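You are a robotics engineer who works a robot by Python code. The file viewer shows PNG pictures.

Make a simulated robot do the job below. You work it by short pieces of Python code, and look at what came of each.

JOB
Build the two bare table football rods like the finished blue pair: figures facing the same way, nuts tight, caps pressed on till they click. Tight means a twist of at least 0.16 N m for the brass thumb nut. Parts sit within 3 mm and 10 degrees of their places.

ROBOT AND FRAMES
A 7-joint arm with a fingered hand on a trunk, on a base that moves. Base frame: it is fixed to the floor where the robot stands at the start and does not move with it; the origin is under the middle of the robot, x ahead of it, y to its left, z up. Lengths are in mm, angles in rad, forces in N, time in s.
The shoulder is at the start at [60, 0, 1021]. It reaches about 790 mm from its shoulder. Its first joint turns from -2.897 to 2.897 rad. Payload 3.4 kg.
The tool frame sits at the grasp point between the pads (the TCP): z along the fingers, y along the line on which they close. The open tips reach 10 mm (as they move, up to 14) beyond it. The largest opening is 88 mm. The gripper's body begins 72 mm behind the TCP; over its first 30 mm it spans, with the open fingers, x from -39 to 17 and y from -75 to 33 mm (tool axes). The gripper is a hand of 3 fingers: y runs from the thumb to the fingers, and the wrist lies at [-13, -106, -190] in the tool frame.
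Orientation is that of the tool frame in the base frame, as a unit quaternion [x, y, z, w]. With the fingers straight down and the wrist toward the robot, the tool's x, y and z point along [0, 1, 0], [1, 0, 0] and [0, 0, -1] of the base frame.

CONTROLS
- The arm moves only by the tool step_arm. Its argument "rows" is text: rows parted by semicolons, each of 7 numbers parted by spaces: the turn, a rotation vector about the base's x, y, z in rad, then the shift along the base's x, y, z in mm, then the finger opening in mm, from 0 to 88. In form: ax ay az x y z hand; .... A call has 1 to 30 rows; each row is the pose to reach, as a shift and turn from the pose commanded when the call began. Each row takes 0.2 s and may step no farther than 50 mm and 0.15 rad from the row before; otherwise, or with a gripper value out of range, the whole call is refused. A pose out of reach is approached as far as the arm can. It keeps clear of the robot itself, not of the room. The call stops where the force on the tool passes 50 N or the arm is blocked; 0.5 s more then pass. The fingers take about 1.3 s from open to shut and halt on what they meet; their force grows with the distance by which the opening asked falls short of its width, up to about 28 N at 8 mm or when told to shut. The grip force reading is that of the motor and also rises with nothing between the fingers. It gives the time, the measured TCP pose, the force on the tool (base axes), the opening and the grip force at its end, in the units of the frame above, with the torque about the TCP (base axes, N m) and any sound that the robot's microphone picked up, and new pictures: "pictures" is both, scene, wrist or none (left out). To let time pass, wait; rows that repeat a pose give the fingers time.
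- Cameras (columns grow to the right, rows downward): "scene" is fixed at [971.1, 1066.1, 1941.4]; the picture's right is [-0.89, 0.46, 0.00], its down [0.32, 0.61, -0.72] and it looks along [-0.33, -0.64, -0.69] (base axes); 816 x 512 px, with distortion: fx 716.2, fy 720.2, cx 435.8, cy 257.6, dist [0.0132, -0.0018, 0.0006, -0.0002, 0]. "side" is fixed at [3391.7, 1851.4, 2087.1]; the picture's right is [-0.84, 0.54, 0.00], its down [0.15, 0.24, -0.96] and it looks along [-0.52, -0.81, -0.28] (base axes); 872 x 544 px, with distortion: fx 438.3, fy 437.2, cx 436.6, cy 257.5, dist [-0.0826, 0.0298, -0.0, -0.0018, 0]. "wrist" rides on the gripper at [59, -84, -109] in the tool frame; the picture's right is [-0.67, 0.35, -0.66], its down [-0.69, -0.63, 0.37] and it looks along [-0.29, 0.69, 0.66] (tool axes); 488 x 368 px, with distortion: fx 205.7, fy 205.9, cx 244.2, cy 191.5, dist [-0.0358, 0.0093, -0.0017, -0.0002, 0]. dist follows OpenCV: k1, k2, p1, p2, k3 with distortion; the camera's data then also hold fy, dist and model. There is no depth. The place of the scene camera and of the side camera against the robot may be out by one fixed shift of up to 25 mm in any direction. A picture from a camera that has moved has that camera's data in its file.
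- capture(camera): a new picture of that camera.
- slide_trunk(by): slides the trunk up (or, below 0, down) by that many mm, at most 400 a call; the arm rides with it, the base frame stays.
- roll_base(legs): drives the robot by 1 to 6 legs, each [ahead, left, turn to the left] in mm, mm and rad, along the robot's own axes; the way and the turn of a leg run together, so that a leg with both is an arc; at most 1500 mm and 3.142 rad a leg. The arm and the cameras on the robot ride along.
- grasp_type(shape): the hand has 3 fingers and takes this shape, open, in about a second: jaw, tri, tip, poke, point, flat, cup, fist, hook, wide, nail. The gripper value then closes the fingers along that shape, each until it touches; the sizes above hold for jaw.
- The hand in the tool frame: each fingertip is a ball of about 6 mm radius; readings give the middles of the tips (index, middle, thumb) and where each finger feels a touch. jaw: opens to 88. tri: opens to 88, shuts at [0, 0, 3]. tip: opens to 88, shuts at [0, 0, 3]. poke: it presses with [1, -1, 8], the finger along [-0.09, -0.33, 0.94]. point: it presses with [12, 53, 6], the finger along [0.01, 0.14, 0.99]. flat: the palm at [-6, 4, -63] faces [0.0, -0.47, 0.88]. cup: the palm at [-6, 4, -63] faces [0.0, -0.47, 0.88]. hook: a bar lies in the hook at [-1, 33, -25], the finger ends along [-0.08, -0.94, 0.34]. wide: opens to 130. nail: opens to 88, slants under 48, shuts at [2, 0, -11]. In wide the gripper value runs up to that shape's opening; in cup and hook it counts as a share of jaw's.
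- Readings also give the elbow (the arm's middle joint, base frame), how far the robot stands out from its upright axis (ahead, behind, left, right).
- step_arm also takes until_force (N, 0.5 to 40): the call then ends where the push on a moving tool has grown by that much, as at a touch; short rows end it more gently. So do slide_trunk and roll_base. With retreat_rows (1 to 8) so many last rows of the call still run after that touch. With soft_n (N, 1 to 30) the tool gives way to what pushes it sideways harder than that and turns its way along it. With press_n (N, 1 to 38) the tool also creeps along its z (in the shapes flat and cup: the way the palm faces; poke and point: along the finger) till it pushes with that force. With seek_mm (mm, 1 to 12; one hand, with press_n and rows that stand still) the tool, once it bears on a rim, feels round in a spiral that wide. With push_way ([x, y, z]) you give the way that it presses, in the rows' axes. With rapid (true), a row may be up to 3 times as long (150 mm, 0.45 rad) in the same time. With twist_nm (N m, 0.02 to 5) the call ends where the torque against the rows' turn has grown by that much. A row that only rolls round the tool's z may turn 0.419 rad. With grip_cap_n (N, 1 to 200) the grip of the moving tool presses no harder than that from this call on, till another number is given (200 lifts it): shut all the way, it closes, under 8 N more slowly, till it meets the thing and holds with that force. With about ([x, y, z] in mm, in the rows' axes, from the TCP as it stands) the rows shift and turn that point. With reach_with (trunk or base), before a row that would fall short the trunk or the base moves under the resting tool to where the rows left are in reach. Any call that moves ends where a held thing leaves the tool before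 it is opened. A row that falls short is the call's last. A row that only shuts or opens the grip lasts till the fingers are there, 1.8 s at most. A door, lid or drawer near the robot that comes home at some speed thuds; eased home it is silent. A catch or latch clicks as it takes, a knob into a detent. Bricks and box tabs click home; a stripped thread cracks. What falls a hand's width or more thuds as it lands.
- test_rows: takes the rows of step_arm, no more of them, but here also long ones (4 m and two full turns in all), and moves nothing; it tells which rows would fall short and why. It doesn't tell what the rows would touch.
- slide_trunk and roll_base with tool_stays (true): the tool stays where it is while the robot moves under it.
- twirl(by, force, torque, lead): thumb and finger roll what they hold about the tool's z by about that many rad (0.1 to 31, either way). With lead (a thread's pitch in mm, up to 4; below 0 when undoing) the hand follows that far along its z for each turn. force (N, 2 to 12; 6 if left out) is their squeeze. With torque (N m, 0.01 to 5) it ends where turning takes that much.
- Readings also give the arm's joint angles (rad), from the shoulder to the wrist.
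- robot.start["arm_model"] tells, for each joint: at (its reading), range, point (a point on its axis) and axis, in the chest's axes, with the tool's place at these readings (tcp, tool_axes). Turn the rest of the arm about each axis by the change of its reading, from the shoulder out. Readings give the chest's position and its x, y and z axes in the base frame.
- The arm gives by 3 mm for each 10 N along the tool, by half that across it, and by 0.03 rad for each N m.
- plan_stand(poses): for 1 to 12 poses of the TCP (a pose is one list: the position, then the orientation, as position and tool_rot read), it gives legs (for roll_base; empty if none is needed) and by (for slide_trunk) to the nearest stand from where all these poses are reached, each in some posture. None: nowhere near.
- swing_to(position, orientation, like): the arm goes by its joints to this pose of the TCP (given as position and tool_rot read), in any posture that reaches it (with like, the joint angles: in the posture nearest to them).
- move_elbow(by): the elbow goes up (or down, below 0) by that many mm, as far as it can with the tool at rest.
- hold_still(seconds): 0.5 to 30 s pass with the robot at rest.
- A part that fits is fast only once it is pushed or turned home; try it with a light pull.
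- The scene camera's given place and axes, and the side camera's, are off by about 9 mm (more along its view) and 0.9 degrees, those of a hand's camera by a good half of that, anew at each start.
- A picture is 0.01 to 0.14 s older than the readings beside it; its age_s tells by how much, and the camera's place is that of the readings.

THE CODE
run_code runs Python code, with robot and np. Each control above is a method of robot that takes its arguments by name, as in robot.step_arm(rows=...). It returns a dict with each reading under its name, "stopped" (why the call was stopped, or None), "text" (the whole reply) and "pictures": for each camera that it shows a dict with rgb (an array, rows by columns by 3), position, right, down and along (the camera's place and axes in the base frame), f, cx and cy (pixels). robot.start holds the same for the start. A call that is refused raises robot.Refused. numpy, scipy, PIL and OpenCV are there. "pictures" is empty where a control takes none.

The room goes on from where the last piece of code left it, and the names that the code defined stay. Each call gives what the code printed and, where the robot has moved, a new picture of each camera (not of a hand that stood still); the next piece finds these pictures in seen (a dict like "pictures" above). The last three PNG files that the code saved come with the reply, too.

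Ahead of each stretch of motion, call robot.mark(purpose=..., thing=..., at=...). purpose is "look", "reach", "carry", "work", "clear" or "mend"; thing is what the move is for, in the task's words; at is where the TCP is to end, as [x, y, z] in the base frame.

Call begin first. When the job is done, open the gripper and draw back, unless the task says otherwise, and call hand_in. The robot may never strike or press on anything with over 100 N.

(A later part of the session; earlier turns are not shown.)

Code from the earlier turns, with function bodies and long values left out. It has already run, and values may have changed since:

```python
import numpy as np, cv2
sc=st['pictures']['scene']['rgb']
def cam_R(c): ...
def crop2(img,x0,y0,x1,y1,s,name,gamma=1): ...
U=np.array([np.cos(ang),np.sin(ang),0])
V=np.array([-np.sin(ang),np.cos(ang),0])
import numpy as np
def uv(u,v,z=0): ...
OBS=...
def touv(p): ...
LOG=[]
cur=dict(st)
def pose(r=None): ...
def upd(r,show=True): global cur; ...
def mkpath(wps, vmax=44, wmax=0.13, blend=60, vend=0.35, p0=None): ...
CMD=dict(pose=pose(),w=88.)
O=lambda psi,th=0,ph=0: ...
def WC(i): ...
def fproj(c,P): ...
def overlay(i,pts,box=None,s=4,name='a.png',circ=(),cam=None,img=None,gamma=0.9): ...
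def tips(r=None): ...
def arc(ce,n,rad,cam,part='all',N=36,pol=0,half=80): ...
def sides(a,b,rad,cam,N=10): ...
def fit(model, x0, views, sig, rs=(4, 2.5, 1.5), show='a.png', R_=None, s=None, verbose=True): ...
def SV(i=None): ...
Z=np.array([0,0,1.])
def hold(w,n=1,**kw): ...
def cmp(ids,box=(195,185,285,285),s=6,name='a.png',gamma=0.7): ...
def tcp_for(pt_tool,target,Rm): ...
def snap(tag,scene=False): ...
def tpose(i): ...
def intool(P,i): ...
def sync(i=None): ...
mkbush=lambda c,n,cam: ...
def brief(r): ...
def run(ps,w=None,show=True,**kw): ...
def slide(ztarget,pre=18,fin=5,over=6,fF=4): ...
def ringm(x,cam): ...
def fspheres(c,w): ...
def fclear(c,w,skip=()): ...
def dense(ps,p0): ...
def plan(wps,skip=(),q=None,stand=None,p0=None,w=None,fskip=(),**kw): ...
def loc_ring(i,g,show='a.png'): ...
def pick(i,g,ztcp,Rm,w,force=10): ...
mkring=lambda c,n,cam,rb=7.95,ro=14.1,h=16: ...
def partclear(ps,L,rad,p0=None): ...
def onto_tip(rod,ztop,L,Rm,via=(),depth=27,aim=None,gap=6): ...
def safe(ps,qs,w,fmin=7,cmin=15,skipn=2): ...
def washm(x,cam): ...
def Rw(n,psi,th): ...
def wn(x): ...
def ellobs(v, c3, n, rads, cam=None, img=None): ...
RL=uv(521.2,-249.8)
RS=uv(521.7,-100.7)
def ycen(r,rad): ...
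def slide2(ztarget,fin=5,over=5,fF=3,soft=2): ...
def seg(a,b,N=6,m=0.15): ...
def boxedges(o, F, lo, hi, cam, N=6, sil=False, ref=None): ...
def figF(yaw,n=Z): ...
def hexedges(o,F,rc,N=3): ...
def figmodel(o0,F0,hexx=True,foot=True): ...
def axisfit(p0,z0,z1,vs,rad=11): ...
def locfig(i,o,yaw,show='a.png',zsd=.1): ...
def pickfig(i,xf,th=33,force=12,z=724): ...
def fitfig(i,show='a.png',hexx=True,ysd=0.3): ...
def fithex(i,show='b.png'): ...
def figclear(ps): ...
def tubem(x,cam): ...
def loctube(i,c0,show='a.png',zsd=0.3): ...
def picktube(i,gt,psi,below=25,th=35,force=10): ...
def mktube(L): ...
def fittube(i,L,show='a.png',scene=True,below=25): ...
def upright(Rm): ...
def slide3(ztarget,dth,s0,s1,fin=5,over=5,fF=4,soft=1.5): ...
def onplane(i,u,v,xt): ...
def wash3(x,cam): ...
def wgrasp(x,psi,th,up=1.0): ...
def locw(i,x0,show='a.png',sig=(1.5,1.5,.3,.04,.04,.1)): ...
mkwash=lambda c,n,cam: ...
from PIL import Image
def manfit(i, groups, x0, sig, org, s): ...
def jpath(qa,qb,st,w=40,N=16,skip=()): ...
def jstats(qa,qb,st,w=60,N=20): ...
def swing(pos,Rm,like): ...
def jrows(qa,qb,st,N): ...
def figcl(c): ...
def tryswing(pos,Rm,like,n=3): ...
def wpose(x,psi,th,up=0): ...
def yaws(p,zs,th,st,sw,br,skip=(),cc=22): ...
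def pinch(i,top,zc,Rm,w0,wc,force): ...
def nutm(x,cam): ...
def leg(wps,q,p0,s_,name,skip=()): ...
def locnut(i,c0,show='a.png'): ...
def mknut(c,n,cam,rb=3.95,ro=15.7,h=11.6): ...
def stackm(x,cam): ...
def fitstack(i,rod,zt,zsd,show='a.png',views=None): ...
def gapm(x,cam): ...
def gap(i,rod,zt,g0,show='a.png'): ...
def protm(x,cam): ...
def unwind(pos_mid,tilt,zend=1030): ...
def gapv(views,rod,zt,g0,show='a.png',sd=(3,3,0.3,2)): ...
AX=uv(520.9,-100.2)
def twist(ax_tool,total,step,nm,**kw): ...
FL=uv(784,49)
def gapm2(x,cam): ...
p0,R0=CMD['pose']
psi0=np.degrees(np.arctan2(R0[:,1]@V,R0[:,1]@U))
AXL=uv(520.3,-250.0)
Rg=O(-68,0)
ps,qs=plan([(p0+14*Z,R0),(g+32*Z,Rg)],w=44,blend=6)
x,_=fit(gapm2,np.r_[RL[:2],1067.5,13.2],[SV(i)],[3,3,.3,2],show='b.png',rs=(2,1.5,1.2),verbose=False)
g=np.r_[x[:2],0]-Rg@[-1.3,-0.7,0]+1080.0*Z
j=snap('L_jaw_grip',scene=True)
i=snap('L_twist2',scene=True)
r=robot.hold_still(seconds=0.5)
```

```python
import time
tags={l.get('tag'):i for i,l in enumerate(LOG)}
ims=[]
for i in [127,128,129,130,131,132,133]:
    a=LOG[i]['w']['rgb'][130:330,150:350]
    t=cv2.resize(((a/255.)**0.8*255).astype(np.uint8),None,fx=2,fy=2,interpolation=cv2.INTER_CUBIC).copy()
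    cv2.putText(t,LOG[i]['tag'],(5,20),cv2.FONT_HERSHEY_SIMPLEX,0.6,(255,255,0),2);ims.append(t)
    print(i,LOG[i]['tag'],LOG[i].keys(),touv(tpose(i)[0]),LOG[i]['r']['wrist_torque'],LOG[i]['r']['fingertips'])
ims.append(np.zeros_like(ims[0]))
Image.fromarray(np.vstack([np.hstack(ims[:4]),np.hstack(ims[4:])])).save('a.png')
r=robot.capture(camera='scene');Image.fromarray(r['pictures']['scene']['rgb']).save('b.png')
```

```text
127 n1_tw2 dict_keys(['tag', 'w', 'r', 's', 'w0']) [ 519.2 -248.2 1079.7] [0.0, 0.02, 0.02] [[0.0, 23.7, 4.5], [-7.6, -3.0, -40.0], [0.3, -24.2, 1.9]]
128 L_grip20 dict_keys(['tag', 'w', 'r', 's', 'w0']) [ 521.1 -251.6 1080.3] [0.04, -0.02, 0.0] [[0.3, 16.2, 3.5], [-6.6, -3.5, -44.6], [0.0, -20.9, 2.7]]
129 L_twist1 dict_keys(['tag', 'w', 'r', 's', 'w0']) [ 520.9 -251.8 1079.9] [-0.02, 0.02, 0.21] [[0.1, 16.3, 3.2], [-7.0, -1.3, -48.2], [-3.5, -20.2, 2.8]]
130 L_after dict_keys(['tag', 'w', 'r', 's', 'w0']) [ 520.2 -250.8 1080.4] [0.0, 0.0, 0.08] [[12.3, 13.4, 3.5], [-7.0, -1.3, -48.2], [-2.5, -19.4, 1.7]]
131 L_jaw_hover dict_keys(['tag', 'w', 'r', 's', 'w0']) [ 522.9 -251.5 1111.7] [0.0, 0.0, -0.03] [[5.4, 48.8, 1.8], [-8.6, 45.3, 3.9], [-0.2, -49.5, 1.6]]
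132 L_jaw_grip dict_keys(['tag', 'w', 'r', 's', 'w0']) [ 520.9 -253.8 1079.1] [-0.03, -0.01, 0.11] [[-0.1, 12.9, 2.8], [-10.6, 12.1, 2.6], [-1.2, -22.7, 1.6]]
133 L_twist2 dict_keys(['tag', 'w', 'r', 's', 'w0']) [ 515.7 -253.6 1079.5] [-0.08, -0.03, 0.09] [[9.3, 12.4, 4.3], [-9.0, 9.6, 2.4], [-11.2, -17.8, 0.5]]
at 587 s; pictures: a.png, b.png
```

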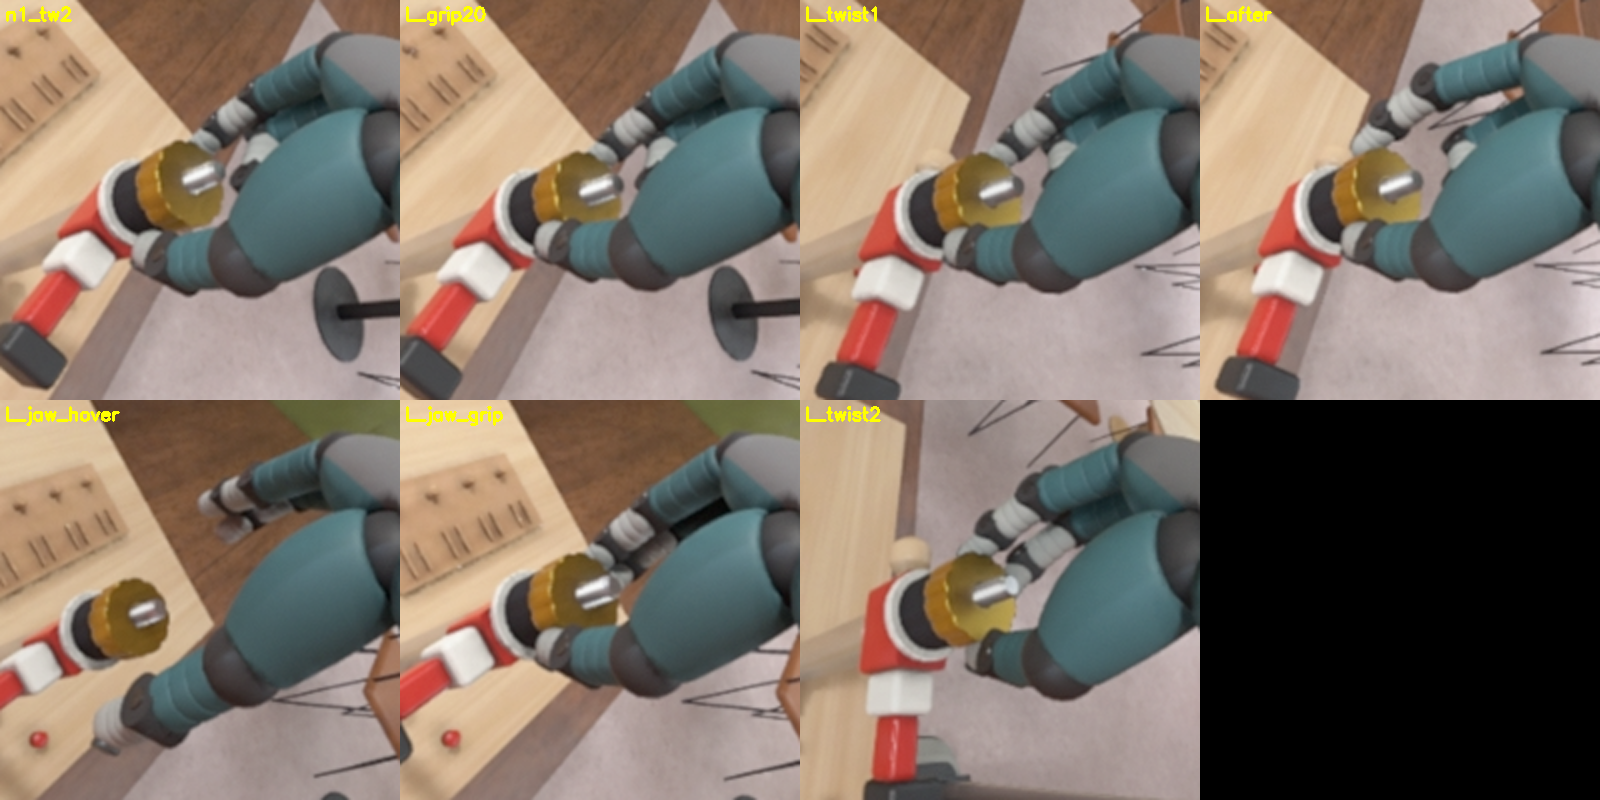

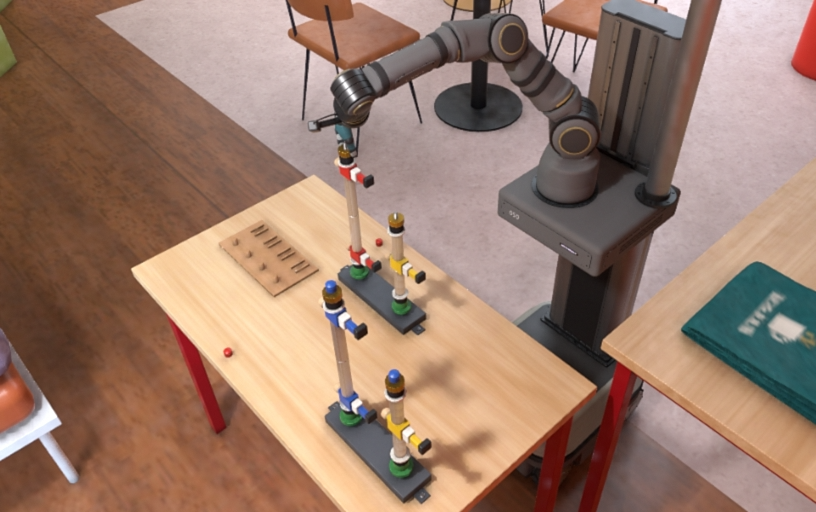

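```python
for i,axp in [(118,AX),(119,AX),(120,AX),(127,AXL),(128,AXL),(129,AXL),(130,AXL),(132,AXL),(133,AXL)]:
    r=LOG[i]['r'];p,Rm=pose(r);F=np.array(r.get('mean force') or r['force']);T=np.array(r['wrist_torque'])
    d=(p-axp)[:2]/1000;Tz=T[2]+d[0]*F[1]-d[1]*F[0]
    print(i,LOG[i]['tag'],r['t'],'F',F,'T',T,'Tz axis',round(Tz,3),'w',r['width'],r['finger_force'],'yaw',round(np.degrees(np.arctan2(Rm[1,1],Rm[0,1])),1),r['stopped'])
    print('    touch',r.get('touch'))
print(LOG[129]['r']['text'])
```

```text
118 S_regrip 439.1 F [0.1 0.2 0. ] T [ 0.   -0.03  0.02] Tz axis 0.02 w 41.1 0.1 yaw -42.5 None
    touch None
119 S_grip20 441.1 F [-1.82 -0.35  0.15] T [-0.01  0.03  0.  ] Tz axis -0.001 w 23.9 9.0 yaw -42.5 None
    touch [[0.5, 14.7, 2.5], None, [-0.2, -17.0, 3.1]]
120 S_twist1 444.4 F [-2.2  0.8  0.4] T [-0.01  0.    0.22] Tz axis 0.216 w 22.7 19.5 yaw -65.3 stopped in row 12: the torque grew by the amount asked; the commanded pose is now the measured one
    touch [[2.8, 14.6, 3.0], None, [-1.0, -15.7, 2.8]]
127 n1_tw2 564.3 F [-0.2  -0.67  0.  ] T [0.   0.02 0.02] Tz axis 0.021 w 36.3 0.0 yaw -69.4 None
    touch None
128 L_grip20 566.4 F [-0.45 -0.09  0.04] T [ 0.04 -0.02  0.  ] Tz axis -0.0 w 22.2 19.7 yaw -69.5 None
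    touch [[-0.1, 14.0, 3.3], None, [-0.5, -17.0, 2.6]]
129 L_twist1 569.0 F [-0.4  0.6  0.1] T [-0.02  0.02  0.21] Tz axis 0.21 w 20.9 19.6 yaw -83.6 stopped in row 8: the torque grew by the amount asked; the commanded pose is now the measured one
    touch [[-0.6, 14.6, 1.9], None, [-2.2, -17.5, 2.5]]
130 L_after 569.5 F [-1.18  1.38  0.22] T [0.   0.   0.08] Tz axis 0.081 w 26.0 20.4 yaw -83.7 None
    touch [[9.1, 11.0, 3.4], None, [-1.5, -16.3, 1.7]]
132 L_jaw_grip 577.9 F [ 0.39 -1.1   0.31] T [-0.03 -0.01  0.11] Tz axis 0.11 w 19.8 24.3 yaw -52.3 None
    touch [[-0.6, 11.9, 3.2], [-8.4, 8.7, 3.2], [-0.8, -19.2, 2.1]]
133 L_twist2 586.9 F [-12.9   0.2  -1. ] T [-0.08 -0.03  0.09] Tz axis 0.049 w 14.6 23.8 yaw -103.9 None
    touch [[7.0, 10.0, 4.0], [-7.2, 6.7, 2.2], [-8.2, -15.7, 0.5]]
t: 569.0
position: [569.1, -103.6, 1079.9]
tool_rot: [0.998, 0.056, 0.002, 0.002]
force: [-0.4, 0.6, 0.1]
wrist_torque: [-0.02, 0.02, 0.21]
width: 20.9
finger_force: 19.6
shape: tip
fingertips: [[0.1, 16.3, 3.2], [-7.0, -1.3, -48.2], [-3.5, -20.2, 2.8]]
touch: [[-0.6, 14.6, 1.9], -, [-2.2, -17.5, 2.5]]
joint angles: [1.009, 0.461, 0.833, 1.477, 2.138, -1.4, -1.438]
elbow: [233.5, -24.3, 1304.1]
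joints allow a turn about the tool's z of: [0.873, -1.396]
trunk travel left (down, up): [-555.0, 35.0]
robot x, y, heading: [60.7, 37.4, 0.267]
stands out: [548.0, 265.0, 275.0, 308.0]
chest position: [59.1, 34.6, 1080.7]
chest axes: [[0.9636, 0.2674, 0.0002], [-0.2674, 0.9636, -0.0002], [-0.0002, 0.0001, 1.0]]
stopped in row 8: the torque grew by the amount asked; the commanded pose is now the measured one
at 587 s; pictures: none, as the robot has not moved
```

```python
C1=uv(403,-322,707.5);C2=uv(865.4,-280,707.5)
def findviews(P,n=8):
    out=[]
    for i,l in enumerate(LOG):
        if l.get('w') is None: continue
        c=WC(i);X=(P-c['position'])@cam_R(c).T
        if X[2]<30 or abs(X[0]/X[2])>1.3 or abs(X[1]/X[2])>1.0:continue
        px=fproj(c,P)[0]
        if 15<px[0]<473 and 15<px[1]<353:
            a=l['w']['rgb'][int(px[1])-3:int(px[1])+4,int(px[0])-3:int(px[0])+4].reshape(-1,3).astype(float)
            red=((a[:,0]>1.8*a[:,1])&(a[:,0]>100)).mean()
            if red>0.2:out.append((round(np.linalg.norm(X)),i,px))
    return sorted(out,key=lambda x:x[0])[:n]
rows=[]
for P in (C1,C2):
    vs=findviews(P);print([(d,i,LOG[i]['tag']) for d,i,_ in vs]);ims=[]
    for d,i,px in vs:
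        x,y=int(px[0]),int(px[1]);a=LOG[i]['w']['rgb'][y-14:y+14,x-14:x+14];ims.append(cv2.resize(a,(196,196),interpolation=cv2.INTER_CUBIC))
    while len(ims)<8:ims.append(np.zeros((196,196,3),np.uint8))
    rows.append(np.hstack(ims))
sc=r['pictures']['scene']['rgb'] if 'pictures' in r else None
sc=robot.capture(camera='scene')['pictures']['scene']['rgb']
ims=[cv2.resize(sc[y-14:y+14,x-14:x+14],(196,196),interpolation=cv2.INTER_CUBIC) for x,y in [(379,242),(228,352),(331,290),(394,380),(397,220)]]
while len(ims)<8:ims.append(np.zeros((196,196,3),np.uint8))
rows.append(np.hstack(ims))
Image.fromarray(np.vstack(rows)).save('a.png')
```

```text
[(251, 33, 'abover1'), (451, 0, 'start'), (500, 1, 'trunk'), (519, 85, 'wC_seat'), (519, 86, 'wC_released'), (523, 119, 'S_grip20'), (525, 105, 'b3_seat'), (525, 106, 'b3_released')]
[(212, 5, 'atg2'), (212, 6, 'gripg2'), (246, 4, 'aboveg2'), (347, 61, 'griptube'), (374, 44, 'griptube'), (377, 60, 'tA_hover'), (384, 53, 'wA_down'), (384, 54, 'wA_pinch')]
Traceback (most recent call last):
  File "code209", line 21, in <module>
    sc=r['pictures']['scene']['rgb'] if 'pictures' in r else None
       ~~~~~~~~~~~~~^^^^^^^^^
KeyError: 'scene'
at 587 s; pictures: none, as the robot has not moved
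```

```python
sc=robot.capture(camera='scene')['pictures']['scene']['rgb']
ims=[cv2.resize(sc[y-14:y+14,x-14:x+14],(196,196),interpolation=cv2.INTER_CUBIC) for x,y in [(379,242),(228,352),(331,290),(394,380),(397,220)]]
while len(ims)<8:ims.append(np.zeros((196,196,3),np.uint8))
rows.append(np.hstack(ims))
Image.fromarray(np.vstack(rows)).save('a.png')
```

```text
at 587 s; pictures: a.png
```

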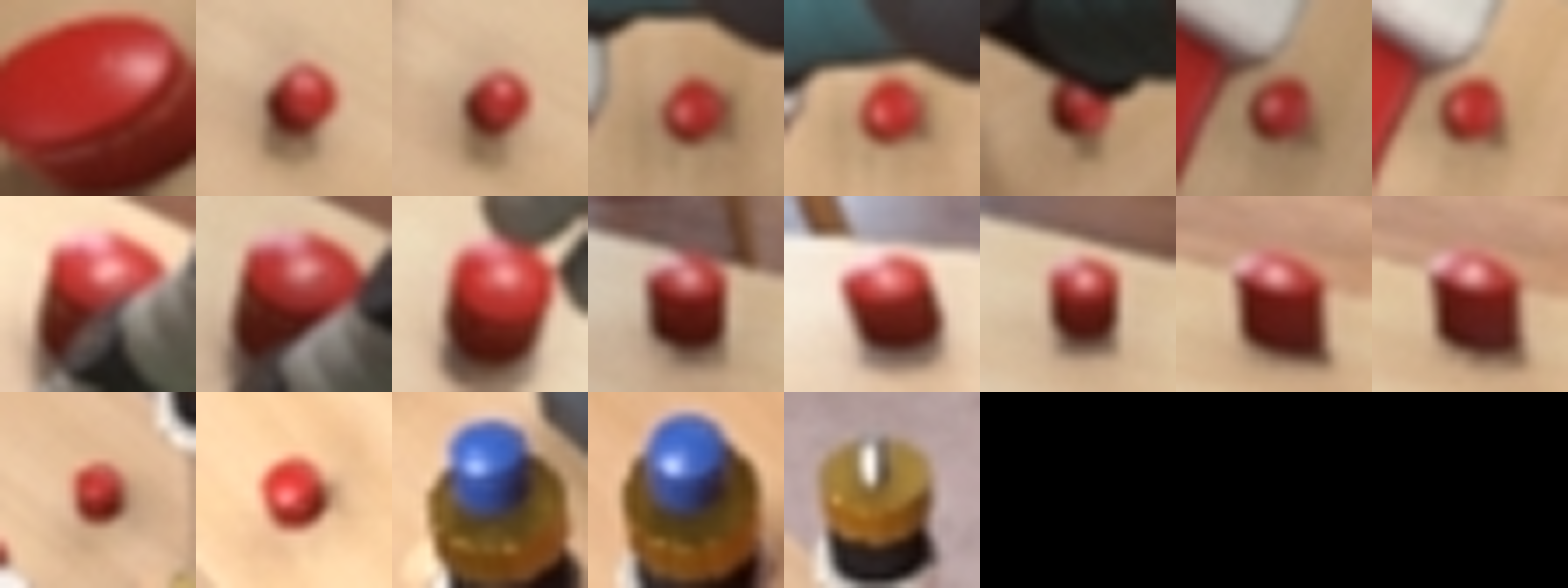

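```python
OBS['Lnut']=(np.r_[AXL[:2],1080.],np.r_[AXL[:2],1081.],15)
sync()
p0,R0=pose()
for psi in (-120,-105,-90,-75):
    print('psi',psi)
    Rc=O(psi)
    wps=[(np.r_[AXL[:2],1122.]+0*U,R0),(uv(440,-285,1118),O((psi-120)/2)),(uv(405,-320,900),Rc),(uv(403,-322,738),Rc)]
    try:
        ps,qs=plan(wps,w=50,blend=40)
        ps2,qs2=plan([(uv(403,-322,712),Rc)],w=30,q=qs[-1],p0=ps[-1])
        ps3,qs3=plan([(uv(403,-322,760),Rc),(uv(425,-200,950),Rc),(uv(470,-120,1035),Rc),(uv(521,-100.2,1030),Rc)],w=20,q=qs2[-1],p0=ps2[-1],blend=50)
    except Exception as e:print(e)
```

```text
psi -120
 rows 14 minclear (-15, 'Lnut', 'cam') at 6 jm 0.29 at 1 min|q6| 0.95 end q [ 0.98  1.05  0.38  1.71  1.68 -0.95 -0.61] sw 0.36 maxdq 0.17
   fingers (7, 'Lnut') at 0 [14, 20, 32, 45, 49, 57, 64, 76, 84, 86, 87, 82, 74, 69]
 rows 2 minclear (6, 'Lfig1', 'cam') at 1 jm 0.89 at 0 min|q6| 0.94 end q [ 0.96  1.13  0.36  1.65  1.65 -0.94 -0.57] sw 0.36 maxdq 0.03
   fingers (69, 'plate2') at 1 [70, 69]
 rows 12 minclear (-17, 'Lfig2', 'cam') at 5 jm 0.3 at 11 min|q6| 0.95 end q [ 0.67  0.56  0.84  1.54  2.26 -1.71 -0.76] sw 0.43 maxdq 0.13
   fingers (15, 'S') at 10 [76, 87, 79, 75, 76, 79, 62, 58, 43, 29, 15, 16]
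psi -105
 rows 14 minclear (-11, 'Lnut', 'cam') at 6 jm 0.29 at 0 min|q6| 0.83 end q [ 1.01  1.    0.37  1.83  1.45 -0.83 -0.63] sw 0.34 maxdq 0.2
   fingers (7, 'Lnut') at 0 [14, 20, 34, 49, 54, 63, 71, 84, 91, 94, 94, 90, 81, 76]
 rows 2 minclear (9, 'Ltube', 'cam') at 0 jm 0.77 at 0 min|q6| 0.83 end q [ 0.99  1.09  0.35  1.78  1.4  -0.83 -0.59] sw 0.34 maxdq 0.03
   fingers (74, 'plate2') at 1 [75, 74]
 rows 12 minclear (7, 'Ltube', 'cam') at 1 jm 0.43 at 5 min|q6| 0.83 end q [ 0.75  0.46  0.9   1.68  2.21 -1.54 -0.95] sw 0.37 maxdq 0.14
   fingers (16, 'S') at 11 [80, 92, 87, 82, 82, 78, 70, 55, 41, 32, 17, 16]
psi -90
 rows 14 minclear (7, 'Lnut', 'cam') at 6 jm 0.29 at 0 min|q6| 0.7 end q [ 1.08  0.97  0.38  1.92  1.17 -0.73 -0.65] sw 0.34 maxdq 0.23
   fingers (7, 'Lnut') at 0 [14, 20, 37, 52, 59, 69, 79, 91, 99, 102, 103, 98, 89, 84]
 rows 2 minclear (29, 'Ltube', 'cam') at 0 jm 0.67 at 0 min|q6| 0.74 end q [ 1.07  1.06  0.36  1.87  1.11 -0.74 -0.6 ] sw 0.35 maxdq 0.03
   fingers (80, 'plate2') at 1 [81, 80]
 rows 12 minclear (29, 'Ltube', 'cam') at 0 jm 0.32 at 5 min|q6| 0.73 end q [ 0.85  0.34  0.95  1.82  2.19 -1.35 -1.15] sw 0.3 maxdq 0.19
   fingers (15, 'S') at 11 [85, 97, 92, 88, 77, 69, 62, 47, 31, 29, 19, 15]
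psi -75
 rows 15 minclear (28, 'Lnut', 'cam') at 7 jm 0.29 at 0 min|q6| 0.5 end q [ 1.21  0.96  0.43  1.99  0.88 -0.66 -0.7 ] sw 0.39 maxdq 0.27
   fingers (7, 'Lnut') at 0 [14, 22, 27, 46, 58, 64, 76, 86, 99, 108, 111, 111, 105, 93, 89]
 rows 2 minclear (54, 'Lstack', 'cam') at 1 jm 0.61 at 0 min|q6| 0.67 end q [ 1.21  1.06  0.42  1.93  0.81 -0.69 -0.66] sw 0.41 maxdq 0.04
   fingers (83, 'plate2') at 0 [83, 83]
 rows 12 minclear (43, 'Snut', 'cam') at 5 jm 0.24 at 5 min|q6| 0.59 end q [ 0.98  0.22  1.01  1.94  2.21 -1.11 -1.38] sw 0.2 maxdq 0.27
   fingers (15, 'S') at 11 [84, 95, 89, 80, 68, 59, 53, 39, 23, 28, 19, 15]
at 587 s; pictures: none, as the robot has not moved
```

```python
from scipy.optimize import least_squares, minimize
def cappts(b,n,r,h,d,N=40):
    n=np.array(n,float);e1=np.cross(n,[1,0.1,0]);e1/=np.linalg.norm(e1);e2=np.cross(n,e1);th=np.linspace(0,2*np.pi,N,endpoint=False);ring=np.outer(np.cos(th),e1)+np.outer(np.sin(th),e2)
    P=[b+r*ring,b+h*n+r*ring]+[b+(h+d*np.sin(a))*n+r*np.cos(a)*ring for a in (0.3,0.6,0.9,1.2,1.5)]
    return np.vstack(P)
def redness(img):
    a=img.astype(float)+8;return (a[...,0]-a[...,1])/(a[...,0]+a[...,1])
def render(cam,P,box,ss=8):
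    x0,y0,x1,y1=box;px=(fproj(cam,P)-[x0,y0]+.5)*ss-.5;m=np.zeros(((y1-y0)*ss,(x1-x0)*ss),np.uint8)
    cv2.fillConvexPoly(m,np.round(cv2.convexHull(px.astype(np.float32))*16).astype(np.int32),255,cv2.LINE_AA,4)
    return cv2.GaussianBlur(cv2.resize(m.astype(np.float32)/255,(x1-x0,y1-y0),interpolation=cv2.INTER_AREA),(0,0),0.8)
def capfit1(i,P,half=14):
    cam=WC(i);px=fproj(cam,P)[0].astype(int);box=(px[0]-half,px[1]-half,px[0]+half,px[1]+half)
    a=LOG[i]['w']['rgb'][box[1]:box[3],box[0]:box[2]].astype(float)/255
    g=a[...,1]**2.2;bg=np.percentile(g,80);m=np.clip(1-(g-np.percentile(g,3))/(bg-np.percentile(g,3)),0,1)
    rd=redness(a*255);m2=np.clip((rd-np.percentile(rd,20))/(0.45-np.percentile(rd,20)),0,1)
    def f(x):return (render(cam,cappts(np.r_[x[:2],701.],Z,x[2],x[3],x[4]),box)-m2).ravel()
    s=least_squares(lambda x:np.r_[f(x),(x[4]-3)*0.3],np.r_[P[:2],8.5,13,3],diff_step=None,x_scale=1,jac=lambda x:np.array([(np.r_[f(x+e*.15),(x[4]+e[4]*.15-3)*.3]-np.r_[f(x-e*.15),(x[4]-e[4]*.15-3)*.3])/.3 for e in np.eye(5)]).T,max_nfev=20)
    print(i,touv(np.r_[s.x[:2],701]),s.x[2:].round(2),round(s.cost,2))
for i in (61,44,60,53,54,4):capfit1(i,C2)
for i in (33,0,1,105):capfit1(i,C1,half=16 if i==33 else 10)
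```

```text
61 [ 863.6 -280.5  701. ] [ 7.45 11.14  2.94] 6.57
44 [ 864.7 -280.6  701. ] [ 7.71 10.92  2.36] 3.78
60 [ 865.1 -280.   701. ] [ 7.34 11.33  2.86] 4.58
53 [ 862.9 -280.8  701. ] [ 7.42 11.31  2.7 ] 5.09
54 [ 863.8 -280.7  701. ] [ 7.45 10.68  2.58] 5.37
4 [ 865.  -279.8  701. ] [ 7.91 13.37  2.48] 3.78
33 [ 403.3 -321.3  701. ] [ 8.68 11.78  2.27] 5.97
0 [ 403.3 -321.8  701. ] [ 7.56 12.43  3.04] 0.64
1 [ 403.7 -322.1  701. ] [ 7.75 11.77  3.  ] 0.48
105 [ 402.3 -321.7  701. ] [8.41 7.63 2.96] 9.1
at 587 s; pictures: none, as the robot has not moved
```

```python
sync();p0,R0=pose()
Rc=O(-78)
wps=[(np.r_[AXL[:2]-2*U[:2],1120.],R0),(uv(435,-290,1118),O(-92)),(uv(404,-321,960),Rc),(tcp_for([0,-0.5,0],uv(403.4,-321.8,734),Rc),Rc)]
ps,qs=plan(wps,w=54,blend=40)
safe(ps,qs,54,fmin=7,cmin=15)
robot.mark(purpose='clear',thing='brass thumb nut of the long rod',at=[float(x) for x in wps[0][0]])
r=hold(54,grip_cap_n=10);brief(r);i=snap('L_released',True);print(gap(i,AXL,1069.7,2.0,show='a.png'))
robot.mark(purpose='reach',thing='red cap',at=[float(x) for x in wps[-1][0]])
r=run(ps,w=54)
if not r['stopped']:
    r=robot.grasp_type(shape='tip');upd(r);CMD['w']=88
i=snap('c1_hover',True);overlay(i,[uv(403.4,-321.8,701)],s=2,name='b.png',circ=[(uv(403.4,-321.8,701),Z,7.7),(uv(403.4,-321.8,712.5),Z,7.7)])
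print(cur['fingertips'])
```

```text
rows 15 minclear (39, 'Lnut', 'cam') at 7 jm 0.29 at 0 min|q6| 0.52 end q [ 1.17  0.98  0.41  1.97  0.92 -0.67 -0.67] sw 0.37 maxdq 0.26
   fingers (9, 'Lnut') at 0 [16, 21, 27, 45, 63, 71, 83, 95, 105, 110, 110, 110, 105, 94, 90]
t 590.6 uv [ 517.1 -253.7 1078.5] F [0.3, 0.4, 0.1] w 52.8 0.0 q [ 0.86  0.58  0.72  1.27  2.17 -1.65 -1.2 ] sw 0.41 cz 1081.5 
   stop: - | sound: [] tips [[4.5, 33.3, 3.4], [-8.6, 33.0, 2.5], [0.6, -34.3, 1.2]] touch None
axis [ 520.6 -250.1 1069.8] gap 3.45 nut top in tool [ 1.5 -6.  -5.9]
[ 568.37256336 -102.5204089  1069.78688198   15.04856854]
t 594.1 uv [ 407.1 -324.3  733.4] F [-1.0, 0.2, -0.5] w 52.8 0.1 q [ 1.17  0.98  0.4   1.95  0.95 -0.65 -0.69] sw 0.37 cz 1082.5 
t 595.0 stop None uv [ 406.9 -324.4  733.5] F [0.5, 0.8, 0.0] w 81.3 0.2 q [ 1.17  0.98  0.4   1.95  0.95 -0.65 -0.69] sw 0.37 cz 1082.4
[[0.0, 50.0, 1.5], [-7.9, -3.8, -35.8], [-0.1, -48.8, 1.2]]
at 595 s; pictures: scene, wrist, side, a.png, b.png
```

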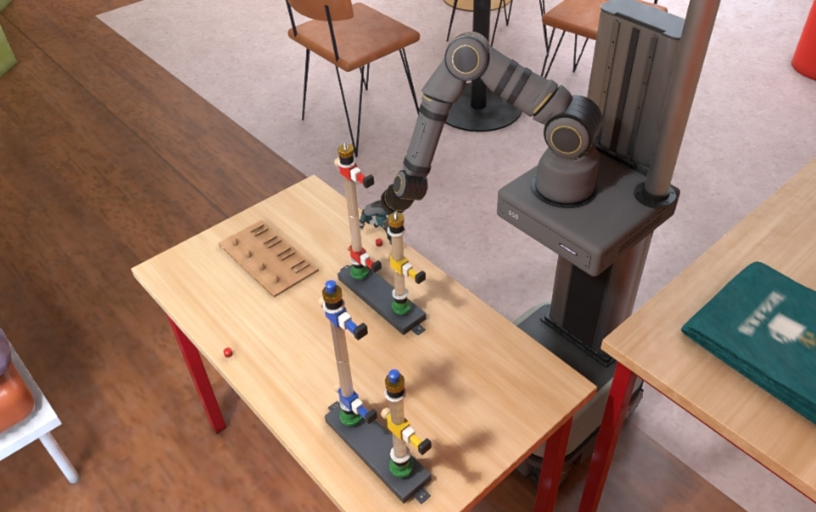

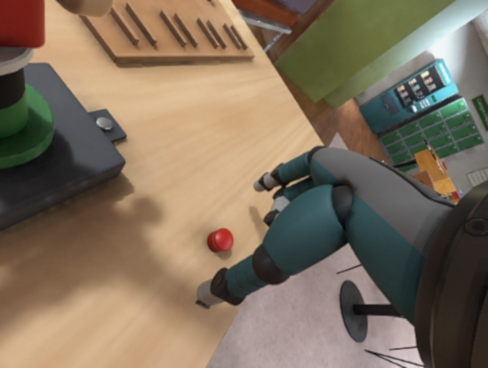

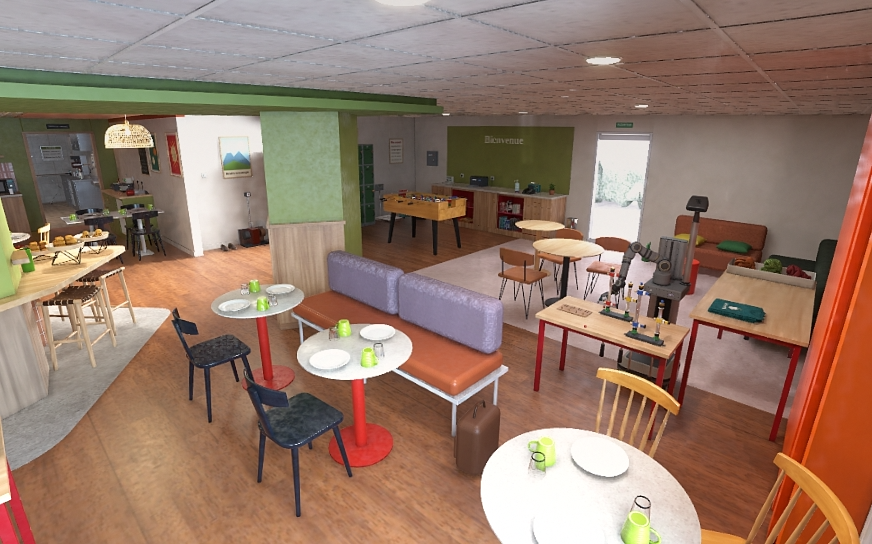

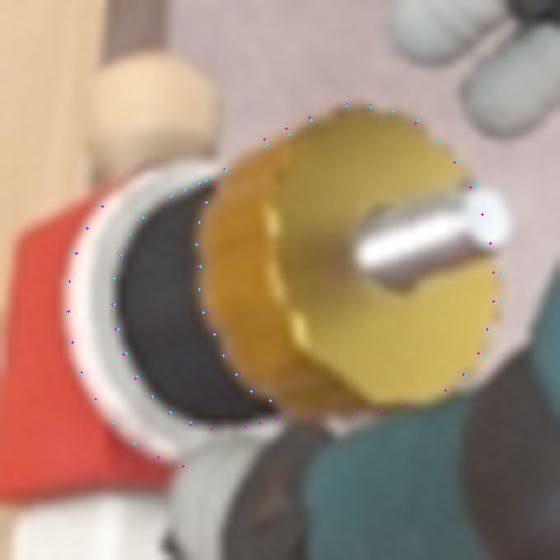

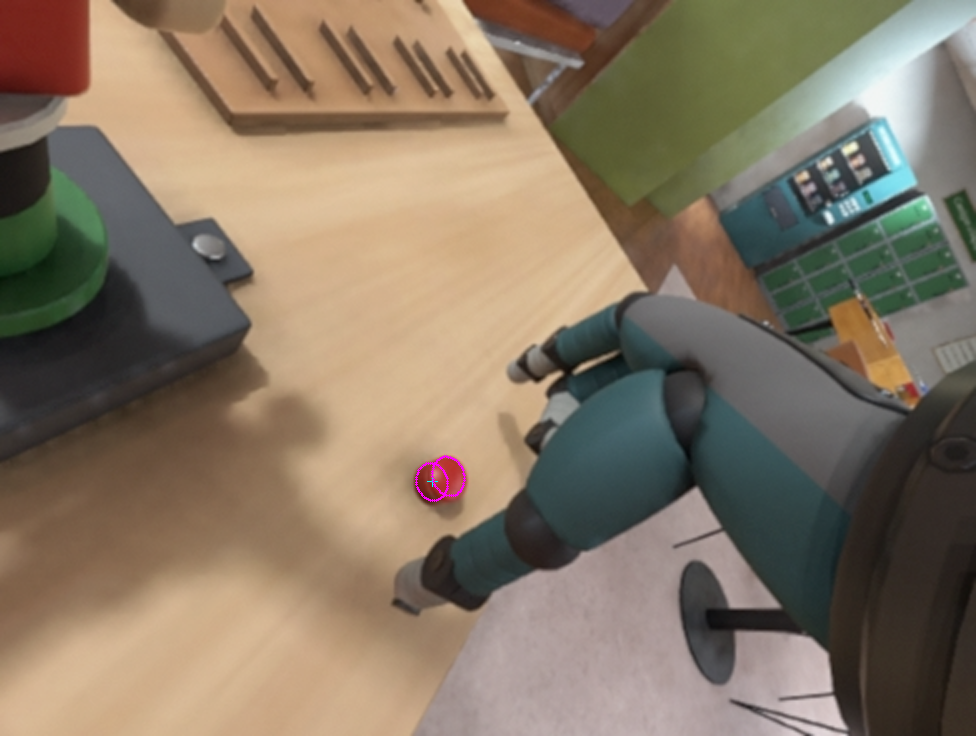

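```python
from scipy.ndimage import map_coordinates, gaussian_filter
def hullpts(cam,P,N=48):
    px=fproj(cam,P);h=cv2.convexHull(px.astype(np.float32))[:,0,:].astype(float);c=h.mean(0)
    return h
def sil_edges(img,hull,c,rs=3.0,N=48):
    # radial search for the red edge
    a=img.astype(float);out=[]
    lin=(a/255)**1.0
    for t in np.linspace(0,2*np.pi,N,endpoint=False):
        d=np.array([np.cos(t),np.sin(t)]);rr=rayhull(hull,c,d);s=np.arange(-rs,rs+.01,.1);p=c+np.outer(rr+s,d)
        g=map_coordinates(lin[...,1],[p[:,1],p[:,0]],order=3,mode='nearest');gr=np.gradient(g)
        k=int(np.argmax(gr[3:-3]))+3;out.append((d,rr+s[k],gr[k]*10))
    return out
def rayhull(h,c,d):
    a=h-c;b=np.roll(h,-1,0)-c;e=b-a;den=d[0]*e[:,1]-d[1]*e[:,0];ok=np.abs(den)>1e-9
    t=np.where(ok,(a[:,0]*e[:,1]-a[:,1]*e[:,0])/np.where(ok,den,1),-1);s=np.where(ok,(a[:,0]*d[1]-a[:,1]*d[0])/np.where(ok,den,1),-1)
    m=(t>0)&(s>=-1e-6)&(s<=1+1e-6);return t[m].min()
def capfit(i,model,x0,sig,show='a.png',use=None,thr=0.04):
    cam=WC(i);img=LOG[i]['w']['rgb'];x=np.array(x0,float);x0=x.copy();sig=np.array(sig,float)
    for rs in (4,2.5,1.8):
        h=hullpts(cam,model(x));c=h.mean(0);E=[e for e in sil_edges(img,h,c,rs) if e[2]>thr and (use is None or use(c+e[0]*e[1],e[0]))]
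        def f(x):
            h=hullpts(cam,model(x));return np.r_[[(rayhull(h,c,d)-rr)/0.35 for d,rr,_ in E],(x-x0)/sig]
        J=lambda x:np.array([(f(x+e*s_)-f(x-e*s_))/(2*s_) for e,s_ in zip(np.eye(len(x)),np.minimum(sig*0.2,0.1))]).T
        s=least_squares(f,x,jac=J,loss='soft_l1',max_nfev=25);x=s.x
    h=hullpts(cam,model(x));cc=h.mean(0).astype(int);x0_,y0_=cc-30;sc_=12
    t=cv2.resize(((img[y0_:y0_+60,x0_:x0_+60]/255.)**0.8*255).astype(np.uint8),None,fx=sc_,fy=sc_,interpolation=cv2.INTER_CUBIC).copy();g=lambda p:tuple(int(round(v)) for v in (p-[x0_,y0_]+.5)*sc_-.5)
    for k in range(len(h)):cv2.line(t,g(h[k]),g(h[k-1]),(0,255,255),1)
    for d,rr,_ in E:cv2.circle(t,g(c+d*rr),2,(0,255,0),-1)
    if show:Image.fromarray(t).save(show)
    print('edges',len(E),'rms px',round(np.sqrt(np.mean((f(x)[:len(E)]*.35)**2)),2));return x
ih=len(LOG)-1
capm=lambda x:cappts(x[:3],Z,x[3],x[4],x[5])
x=capfit(ih,capm,np.r_[uv(403.4,-321.8,701),7.7,11.7,2.7],[2,2,.3,.5,1,.7]);print(touv(x[:3]),x[3:].round(2),'tcp',touv(tpose(ih)[0]),'cmd',touv(CMD['pose'][0]))
```

```text
edges 48 rms px 0.31
[ 402.7 -321.   701. ] [ 8.8  11.89  2.06] tcp [ 407.2 -324.7  733.7] cmd [ 403.5 -322.3  734. ]
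at 595 s; pictures: a.png
```

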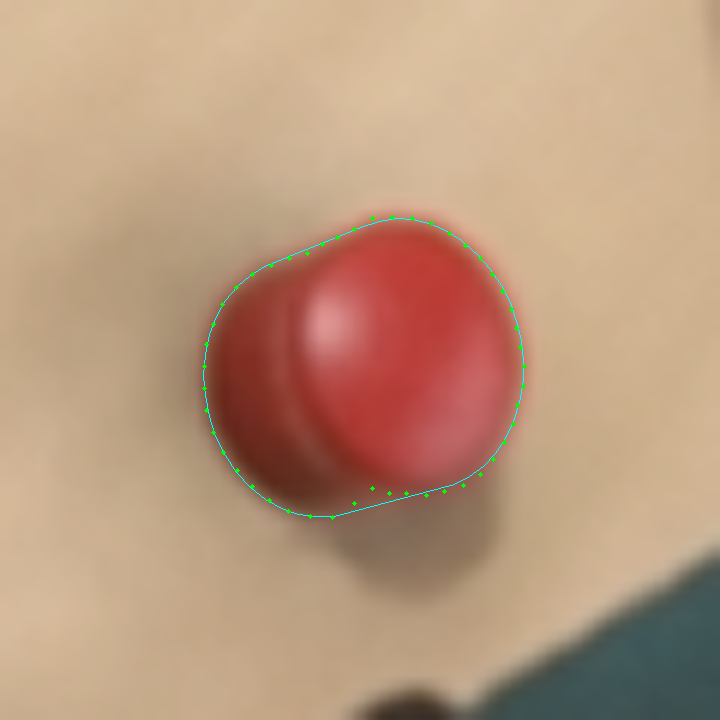

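```python
CAP1=x.copy();sync(ih);Rc=O(-78)
g=np.r_[CAP1[:2],708.7]-Rc@[0,-0.5,3]
robot.mark(purpose='reach',thing='red cap',at=[float(v) for v in g])
p0,R0=CMD['pose']
ps=[(np.r_[g[:2],726.],Rc),(np.r_[g[:2],719.],Rc),(np.r_[g[:2],714.5],Rc),(g,Rc)]
r=run(ps,w=32);brief(r)
i=snap('c1_down');x=capfit(i,capm,CAP1,[1.5,1.5,.3,.2,.3,.3],show='a.png');print(touv(x[:3]),x[3:].round(2),'in tool',intool(x[:3]+Z*7.5,i).round(1),'tips',touv(tips()[0]),touv(tips()[2]))
crop2(LOG[i]['w']['rgb'],170,160,320,310,5,'b.png',0.8)
```

```text
t 596.7 uv [ 402.4 -321.5  712. ] F [-1.0, 0.1, -0.3] w 31.8 0.1 q [ 1.16  1.06  0.39  1.93  0.86 -0.7  -0.62] sw 0.38 cz 1082.4 
   stop: - | sound: [] tips [[0.4, 22.6, 4.1], [-7.9, -3.4, -40.1], [-0.5, -23.0, 2.3]] touch None
edges 48 rms px 0.32
[ 402.8 -320.3  701. ] [ 8.64 11.99  2.03] in tool [ 0.2 -1.6  2.8] tips [ 407.5 -343.6  708. ] [ 397.2 -299.2  709.6]
at 597 s; pictures: scene, wrist, side, a.png, b.png
```

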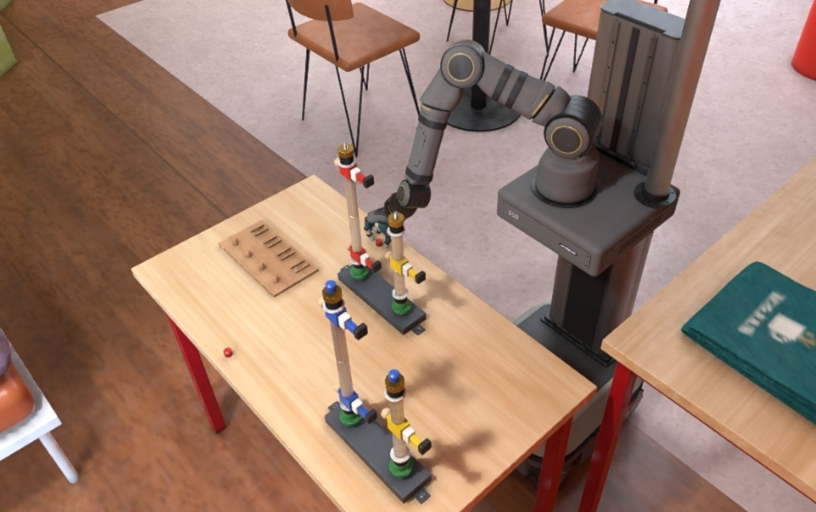

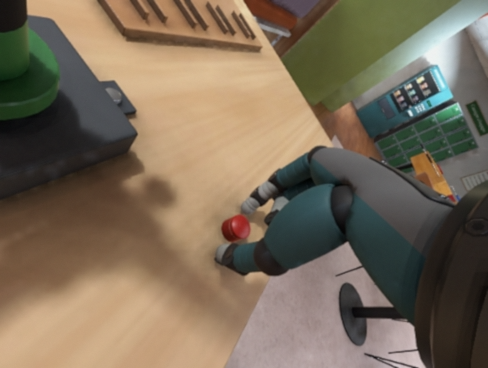

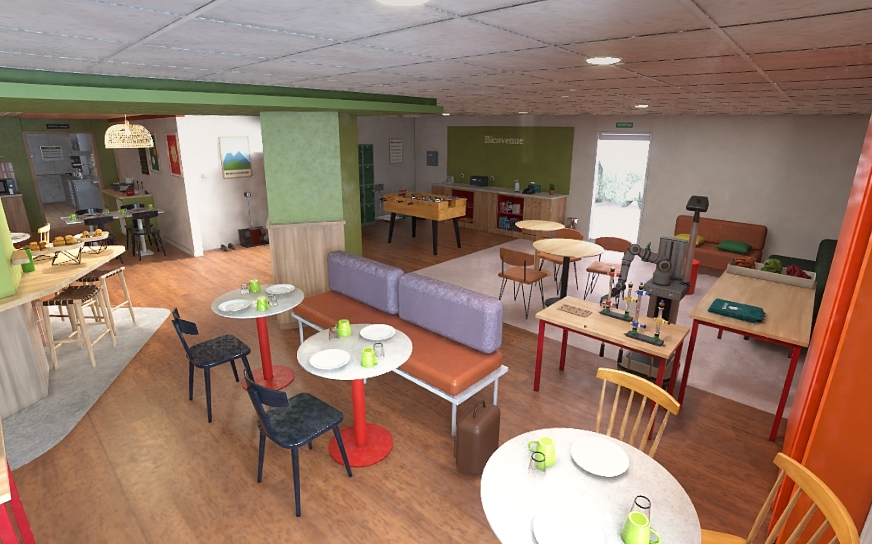

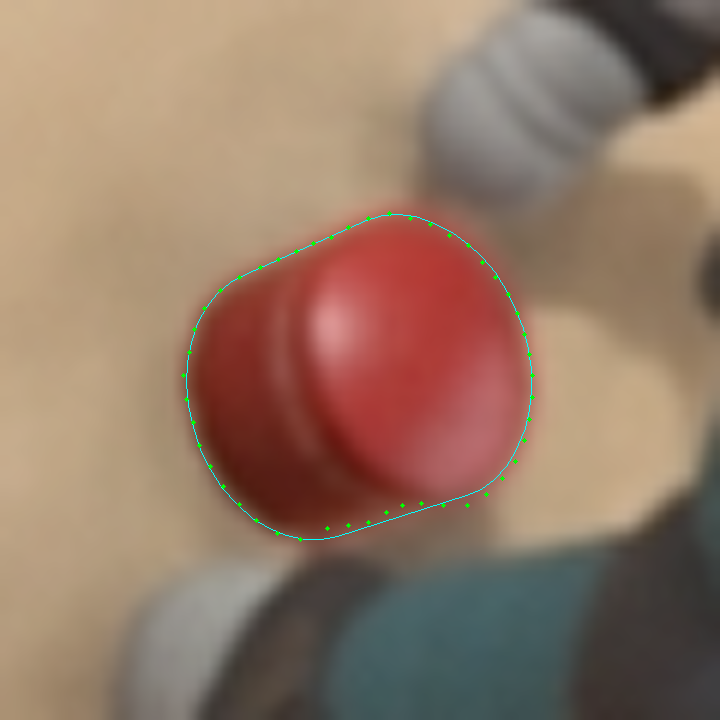

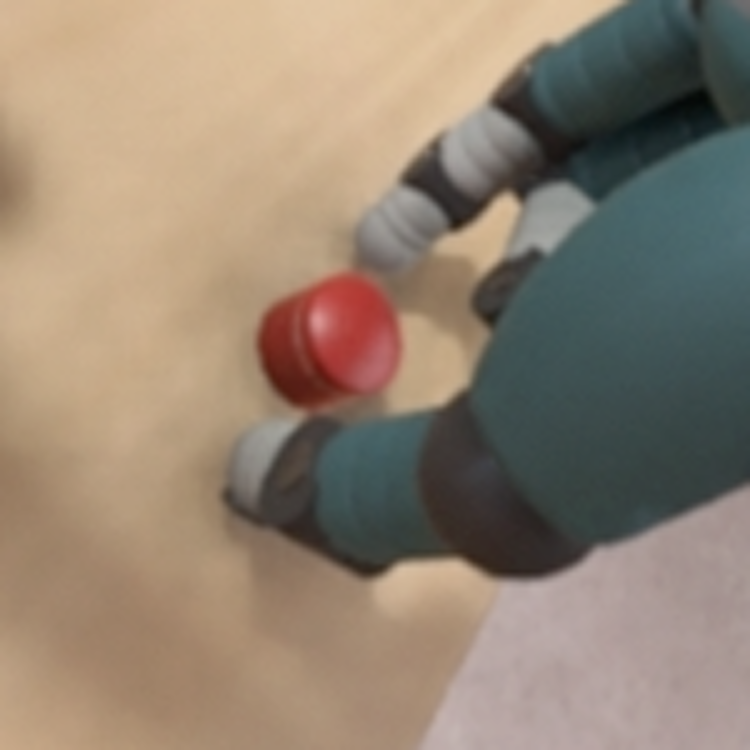

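```python
CAP1=x.copy();CD=CAP1[3:].copy()
r=hold(6,grip_cap_n=10);brief(r)
j=snap('c1_pinch')
def capm2(x):
    n=np.array([x[3],x[4],1.]);n/=np.linalg.norm(n);return cappts(x[:3],n,*CD)
p,Rm=tpose(j)
def notfinger(px,d):return True
x=capfit(j,capm2,np.r_[CAP1[:3],0,0],[1.5,1.5,.3,.05,.05],show='a.png');print(touv(x[:3]),x[3:].round(3),'in tool',intool(x[:3]+Z*7.5,j).round(1))
crop2(LOG[j]['w']['rgb'],170,160,320,310,5,'b.png',0.8)
```

```text
t 597.9 uv [ 402.4 -321.5  712. ] F [-0.7, -0.2, 0.1] w 12.7 9.9 q [ 1.16  1.06  0.39  1.93  0.86 -0.7  -0.62] sw 0.38 cz 1082.4 
   stop: - | sound: [] tips [[-0.8, 11.3, 2.9], [-8.4, -3.8, -45.4], [-0.4, -12.5, 2.9]] touch [[0.3, 8.1, 2.9], None, [-0.2, -8.9, 2.1]]
Traceback (most recent call last):
  File "code216", line 8, in <module>
    x=capfit(j,capm2,np.r_[CAP1[:3],0,0],[1.5,1.5,.3,.05,.05],show='a.png');print(touv(x[:3]),x[3:].round(3),'in tool',intool(x[:3]+Z*7.5,j).round(1))
  File "code214", line 25, in capfit
    s=least_squares(f,x,jac=J,loss='soft_l1',max_nfev=25);x=s.x
  File "code214", line 23, in f
    h=hullpts(cam,model(x));return np.r_[[(rayhull(h,c,d)-rr)/0.35 for d,rr,_ in E],(x-x0)/sig]
                                           ~~~~~~~^^^^^^^
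  File "code214", line 17, in rayhull
    m=(t>0)&(s>=-1e-6)&(s<=1+1e-6);return t[m].min()
                                          ~~~~~~~~^^
ValueError: zero-size array to reduction operation minimum which has no identity
at 598 s; pictures: scene, wrist, side
```

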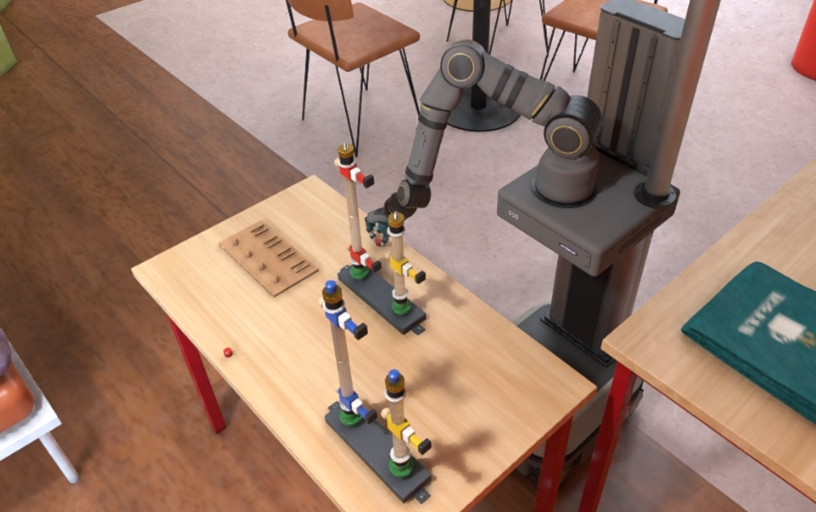

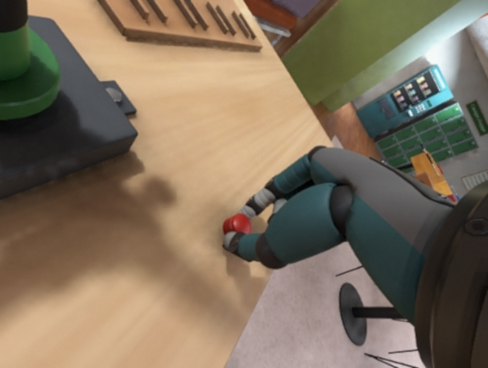

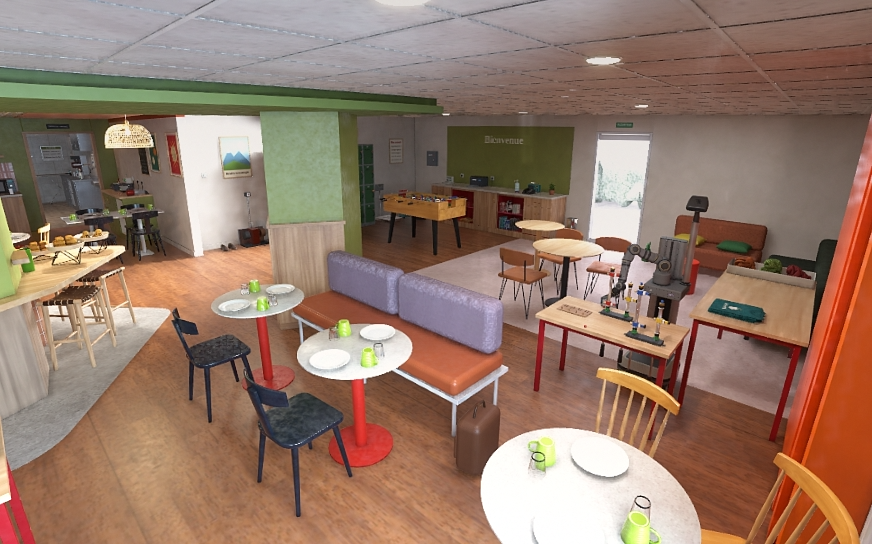

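```python
def capfit(i,model,x0,sig,show='a.png',use=None,thr=0.04,rss=(3,2.2,1.8)):
    cam=WC(i);img=LOG[i]['w']['rgb'];x0=np.array(x0,float);sig=np.array(sig,float);z=np.zeros(len(x0))
    for rs in rss:
        h=hullpts(cam,model(x0+z*sig));c=h.mean(0);E=[e for e in sil_edges(img,h,c,rs) if e[2]>thr and (use is None or use(c+e[0]*e[1],e[0]))]
        def f(z):
            h=hullpts(cam,model(x0+z*sig));return np.r_[[(rayhull(h,c,d)-rr)/0.35 for d,rr,_ in E],z]
        for it in range(8):
            r0=f(z);J=np.array([(f(z+e*.05)-f(z-e*.05))/.1 for e in np.eye(len(z))]).T;w=1/np.sqrt(1+r0**2/2);w[len(E):]=1
            z=z-np.clip(np.linalg.lstsq(J*w[:,None],r0*w,rcond=None)[0],-1,1)
    x=x0+z*sig
    h=hullpts(cam,model(x));cc=h.mean(0).astype(int);x0_,y0_=cc-30;sc_=12
    t=cv2.resize(((img[y0_:y0_+60,x0_:x0_+60]/255.)**0.8*255).astype(np.uint8),None,fx=sc_,fy=sc_,interpolation=cv2.INTER_CUBIC).copy();g=lambda p:tuple(int(round(v)) for v in (p-[x0_,y0_]+.5)*sc_-.5)
    for k in range(len(h)):cv2.line(t,g(h[k]),g(h[k-1]),(0,255,255),1)
    for d,rr,_ in E:cv2.circle(t,g(c+d*rr),2,(0,255,0),-1)
    if show:Image.fromarray(t).save(show)
    print('edges',len(E),'rms px',round(np.sqrt(np.mean((f(z)[:len(E)]*.35)**2)),2));return x
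def capheld(x,i):
    # x: centre at 7.5 mm above the rim in the tool frame, and two tilts
    p,Rm=tpose(i);n=np.array([x[3],x[4],-1.]);n/=np.linalg.norm(n);return cappts(p+Rm@(x[:3]-7.5*n),Rm@n,*CD)
vis=lambda px,d:d[1]<0.25 and not (0.35<d[0]<0.8)
x=capfit(j,lambda x:capheld(x,j),[0.1,-0.5,2.8,0,0],[1,.3,.5,.05,.05],use=vis);print(x.round(2))
cmp([j-1,j],box=(200,195,280,265),s=8,name='b.png')
```

```text
edges 22 rms px 0.21
[ 0.06 -0.31  2.34  0.03  0.03]
at 598 s; pictures: a.png, b.png
```

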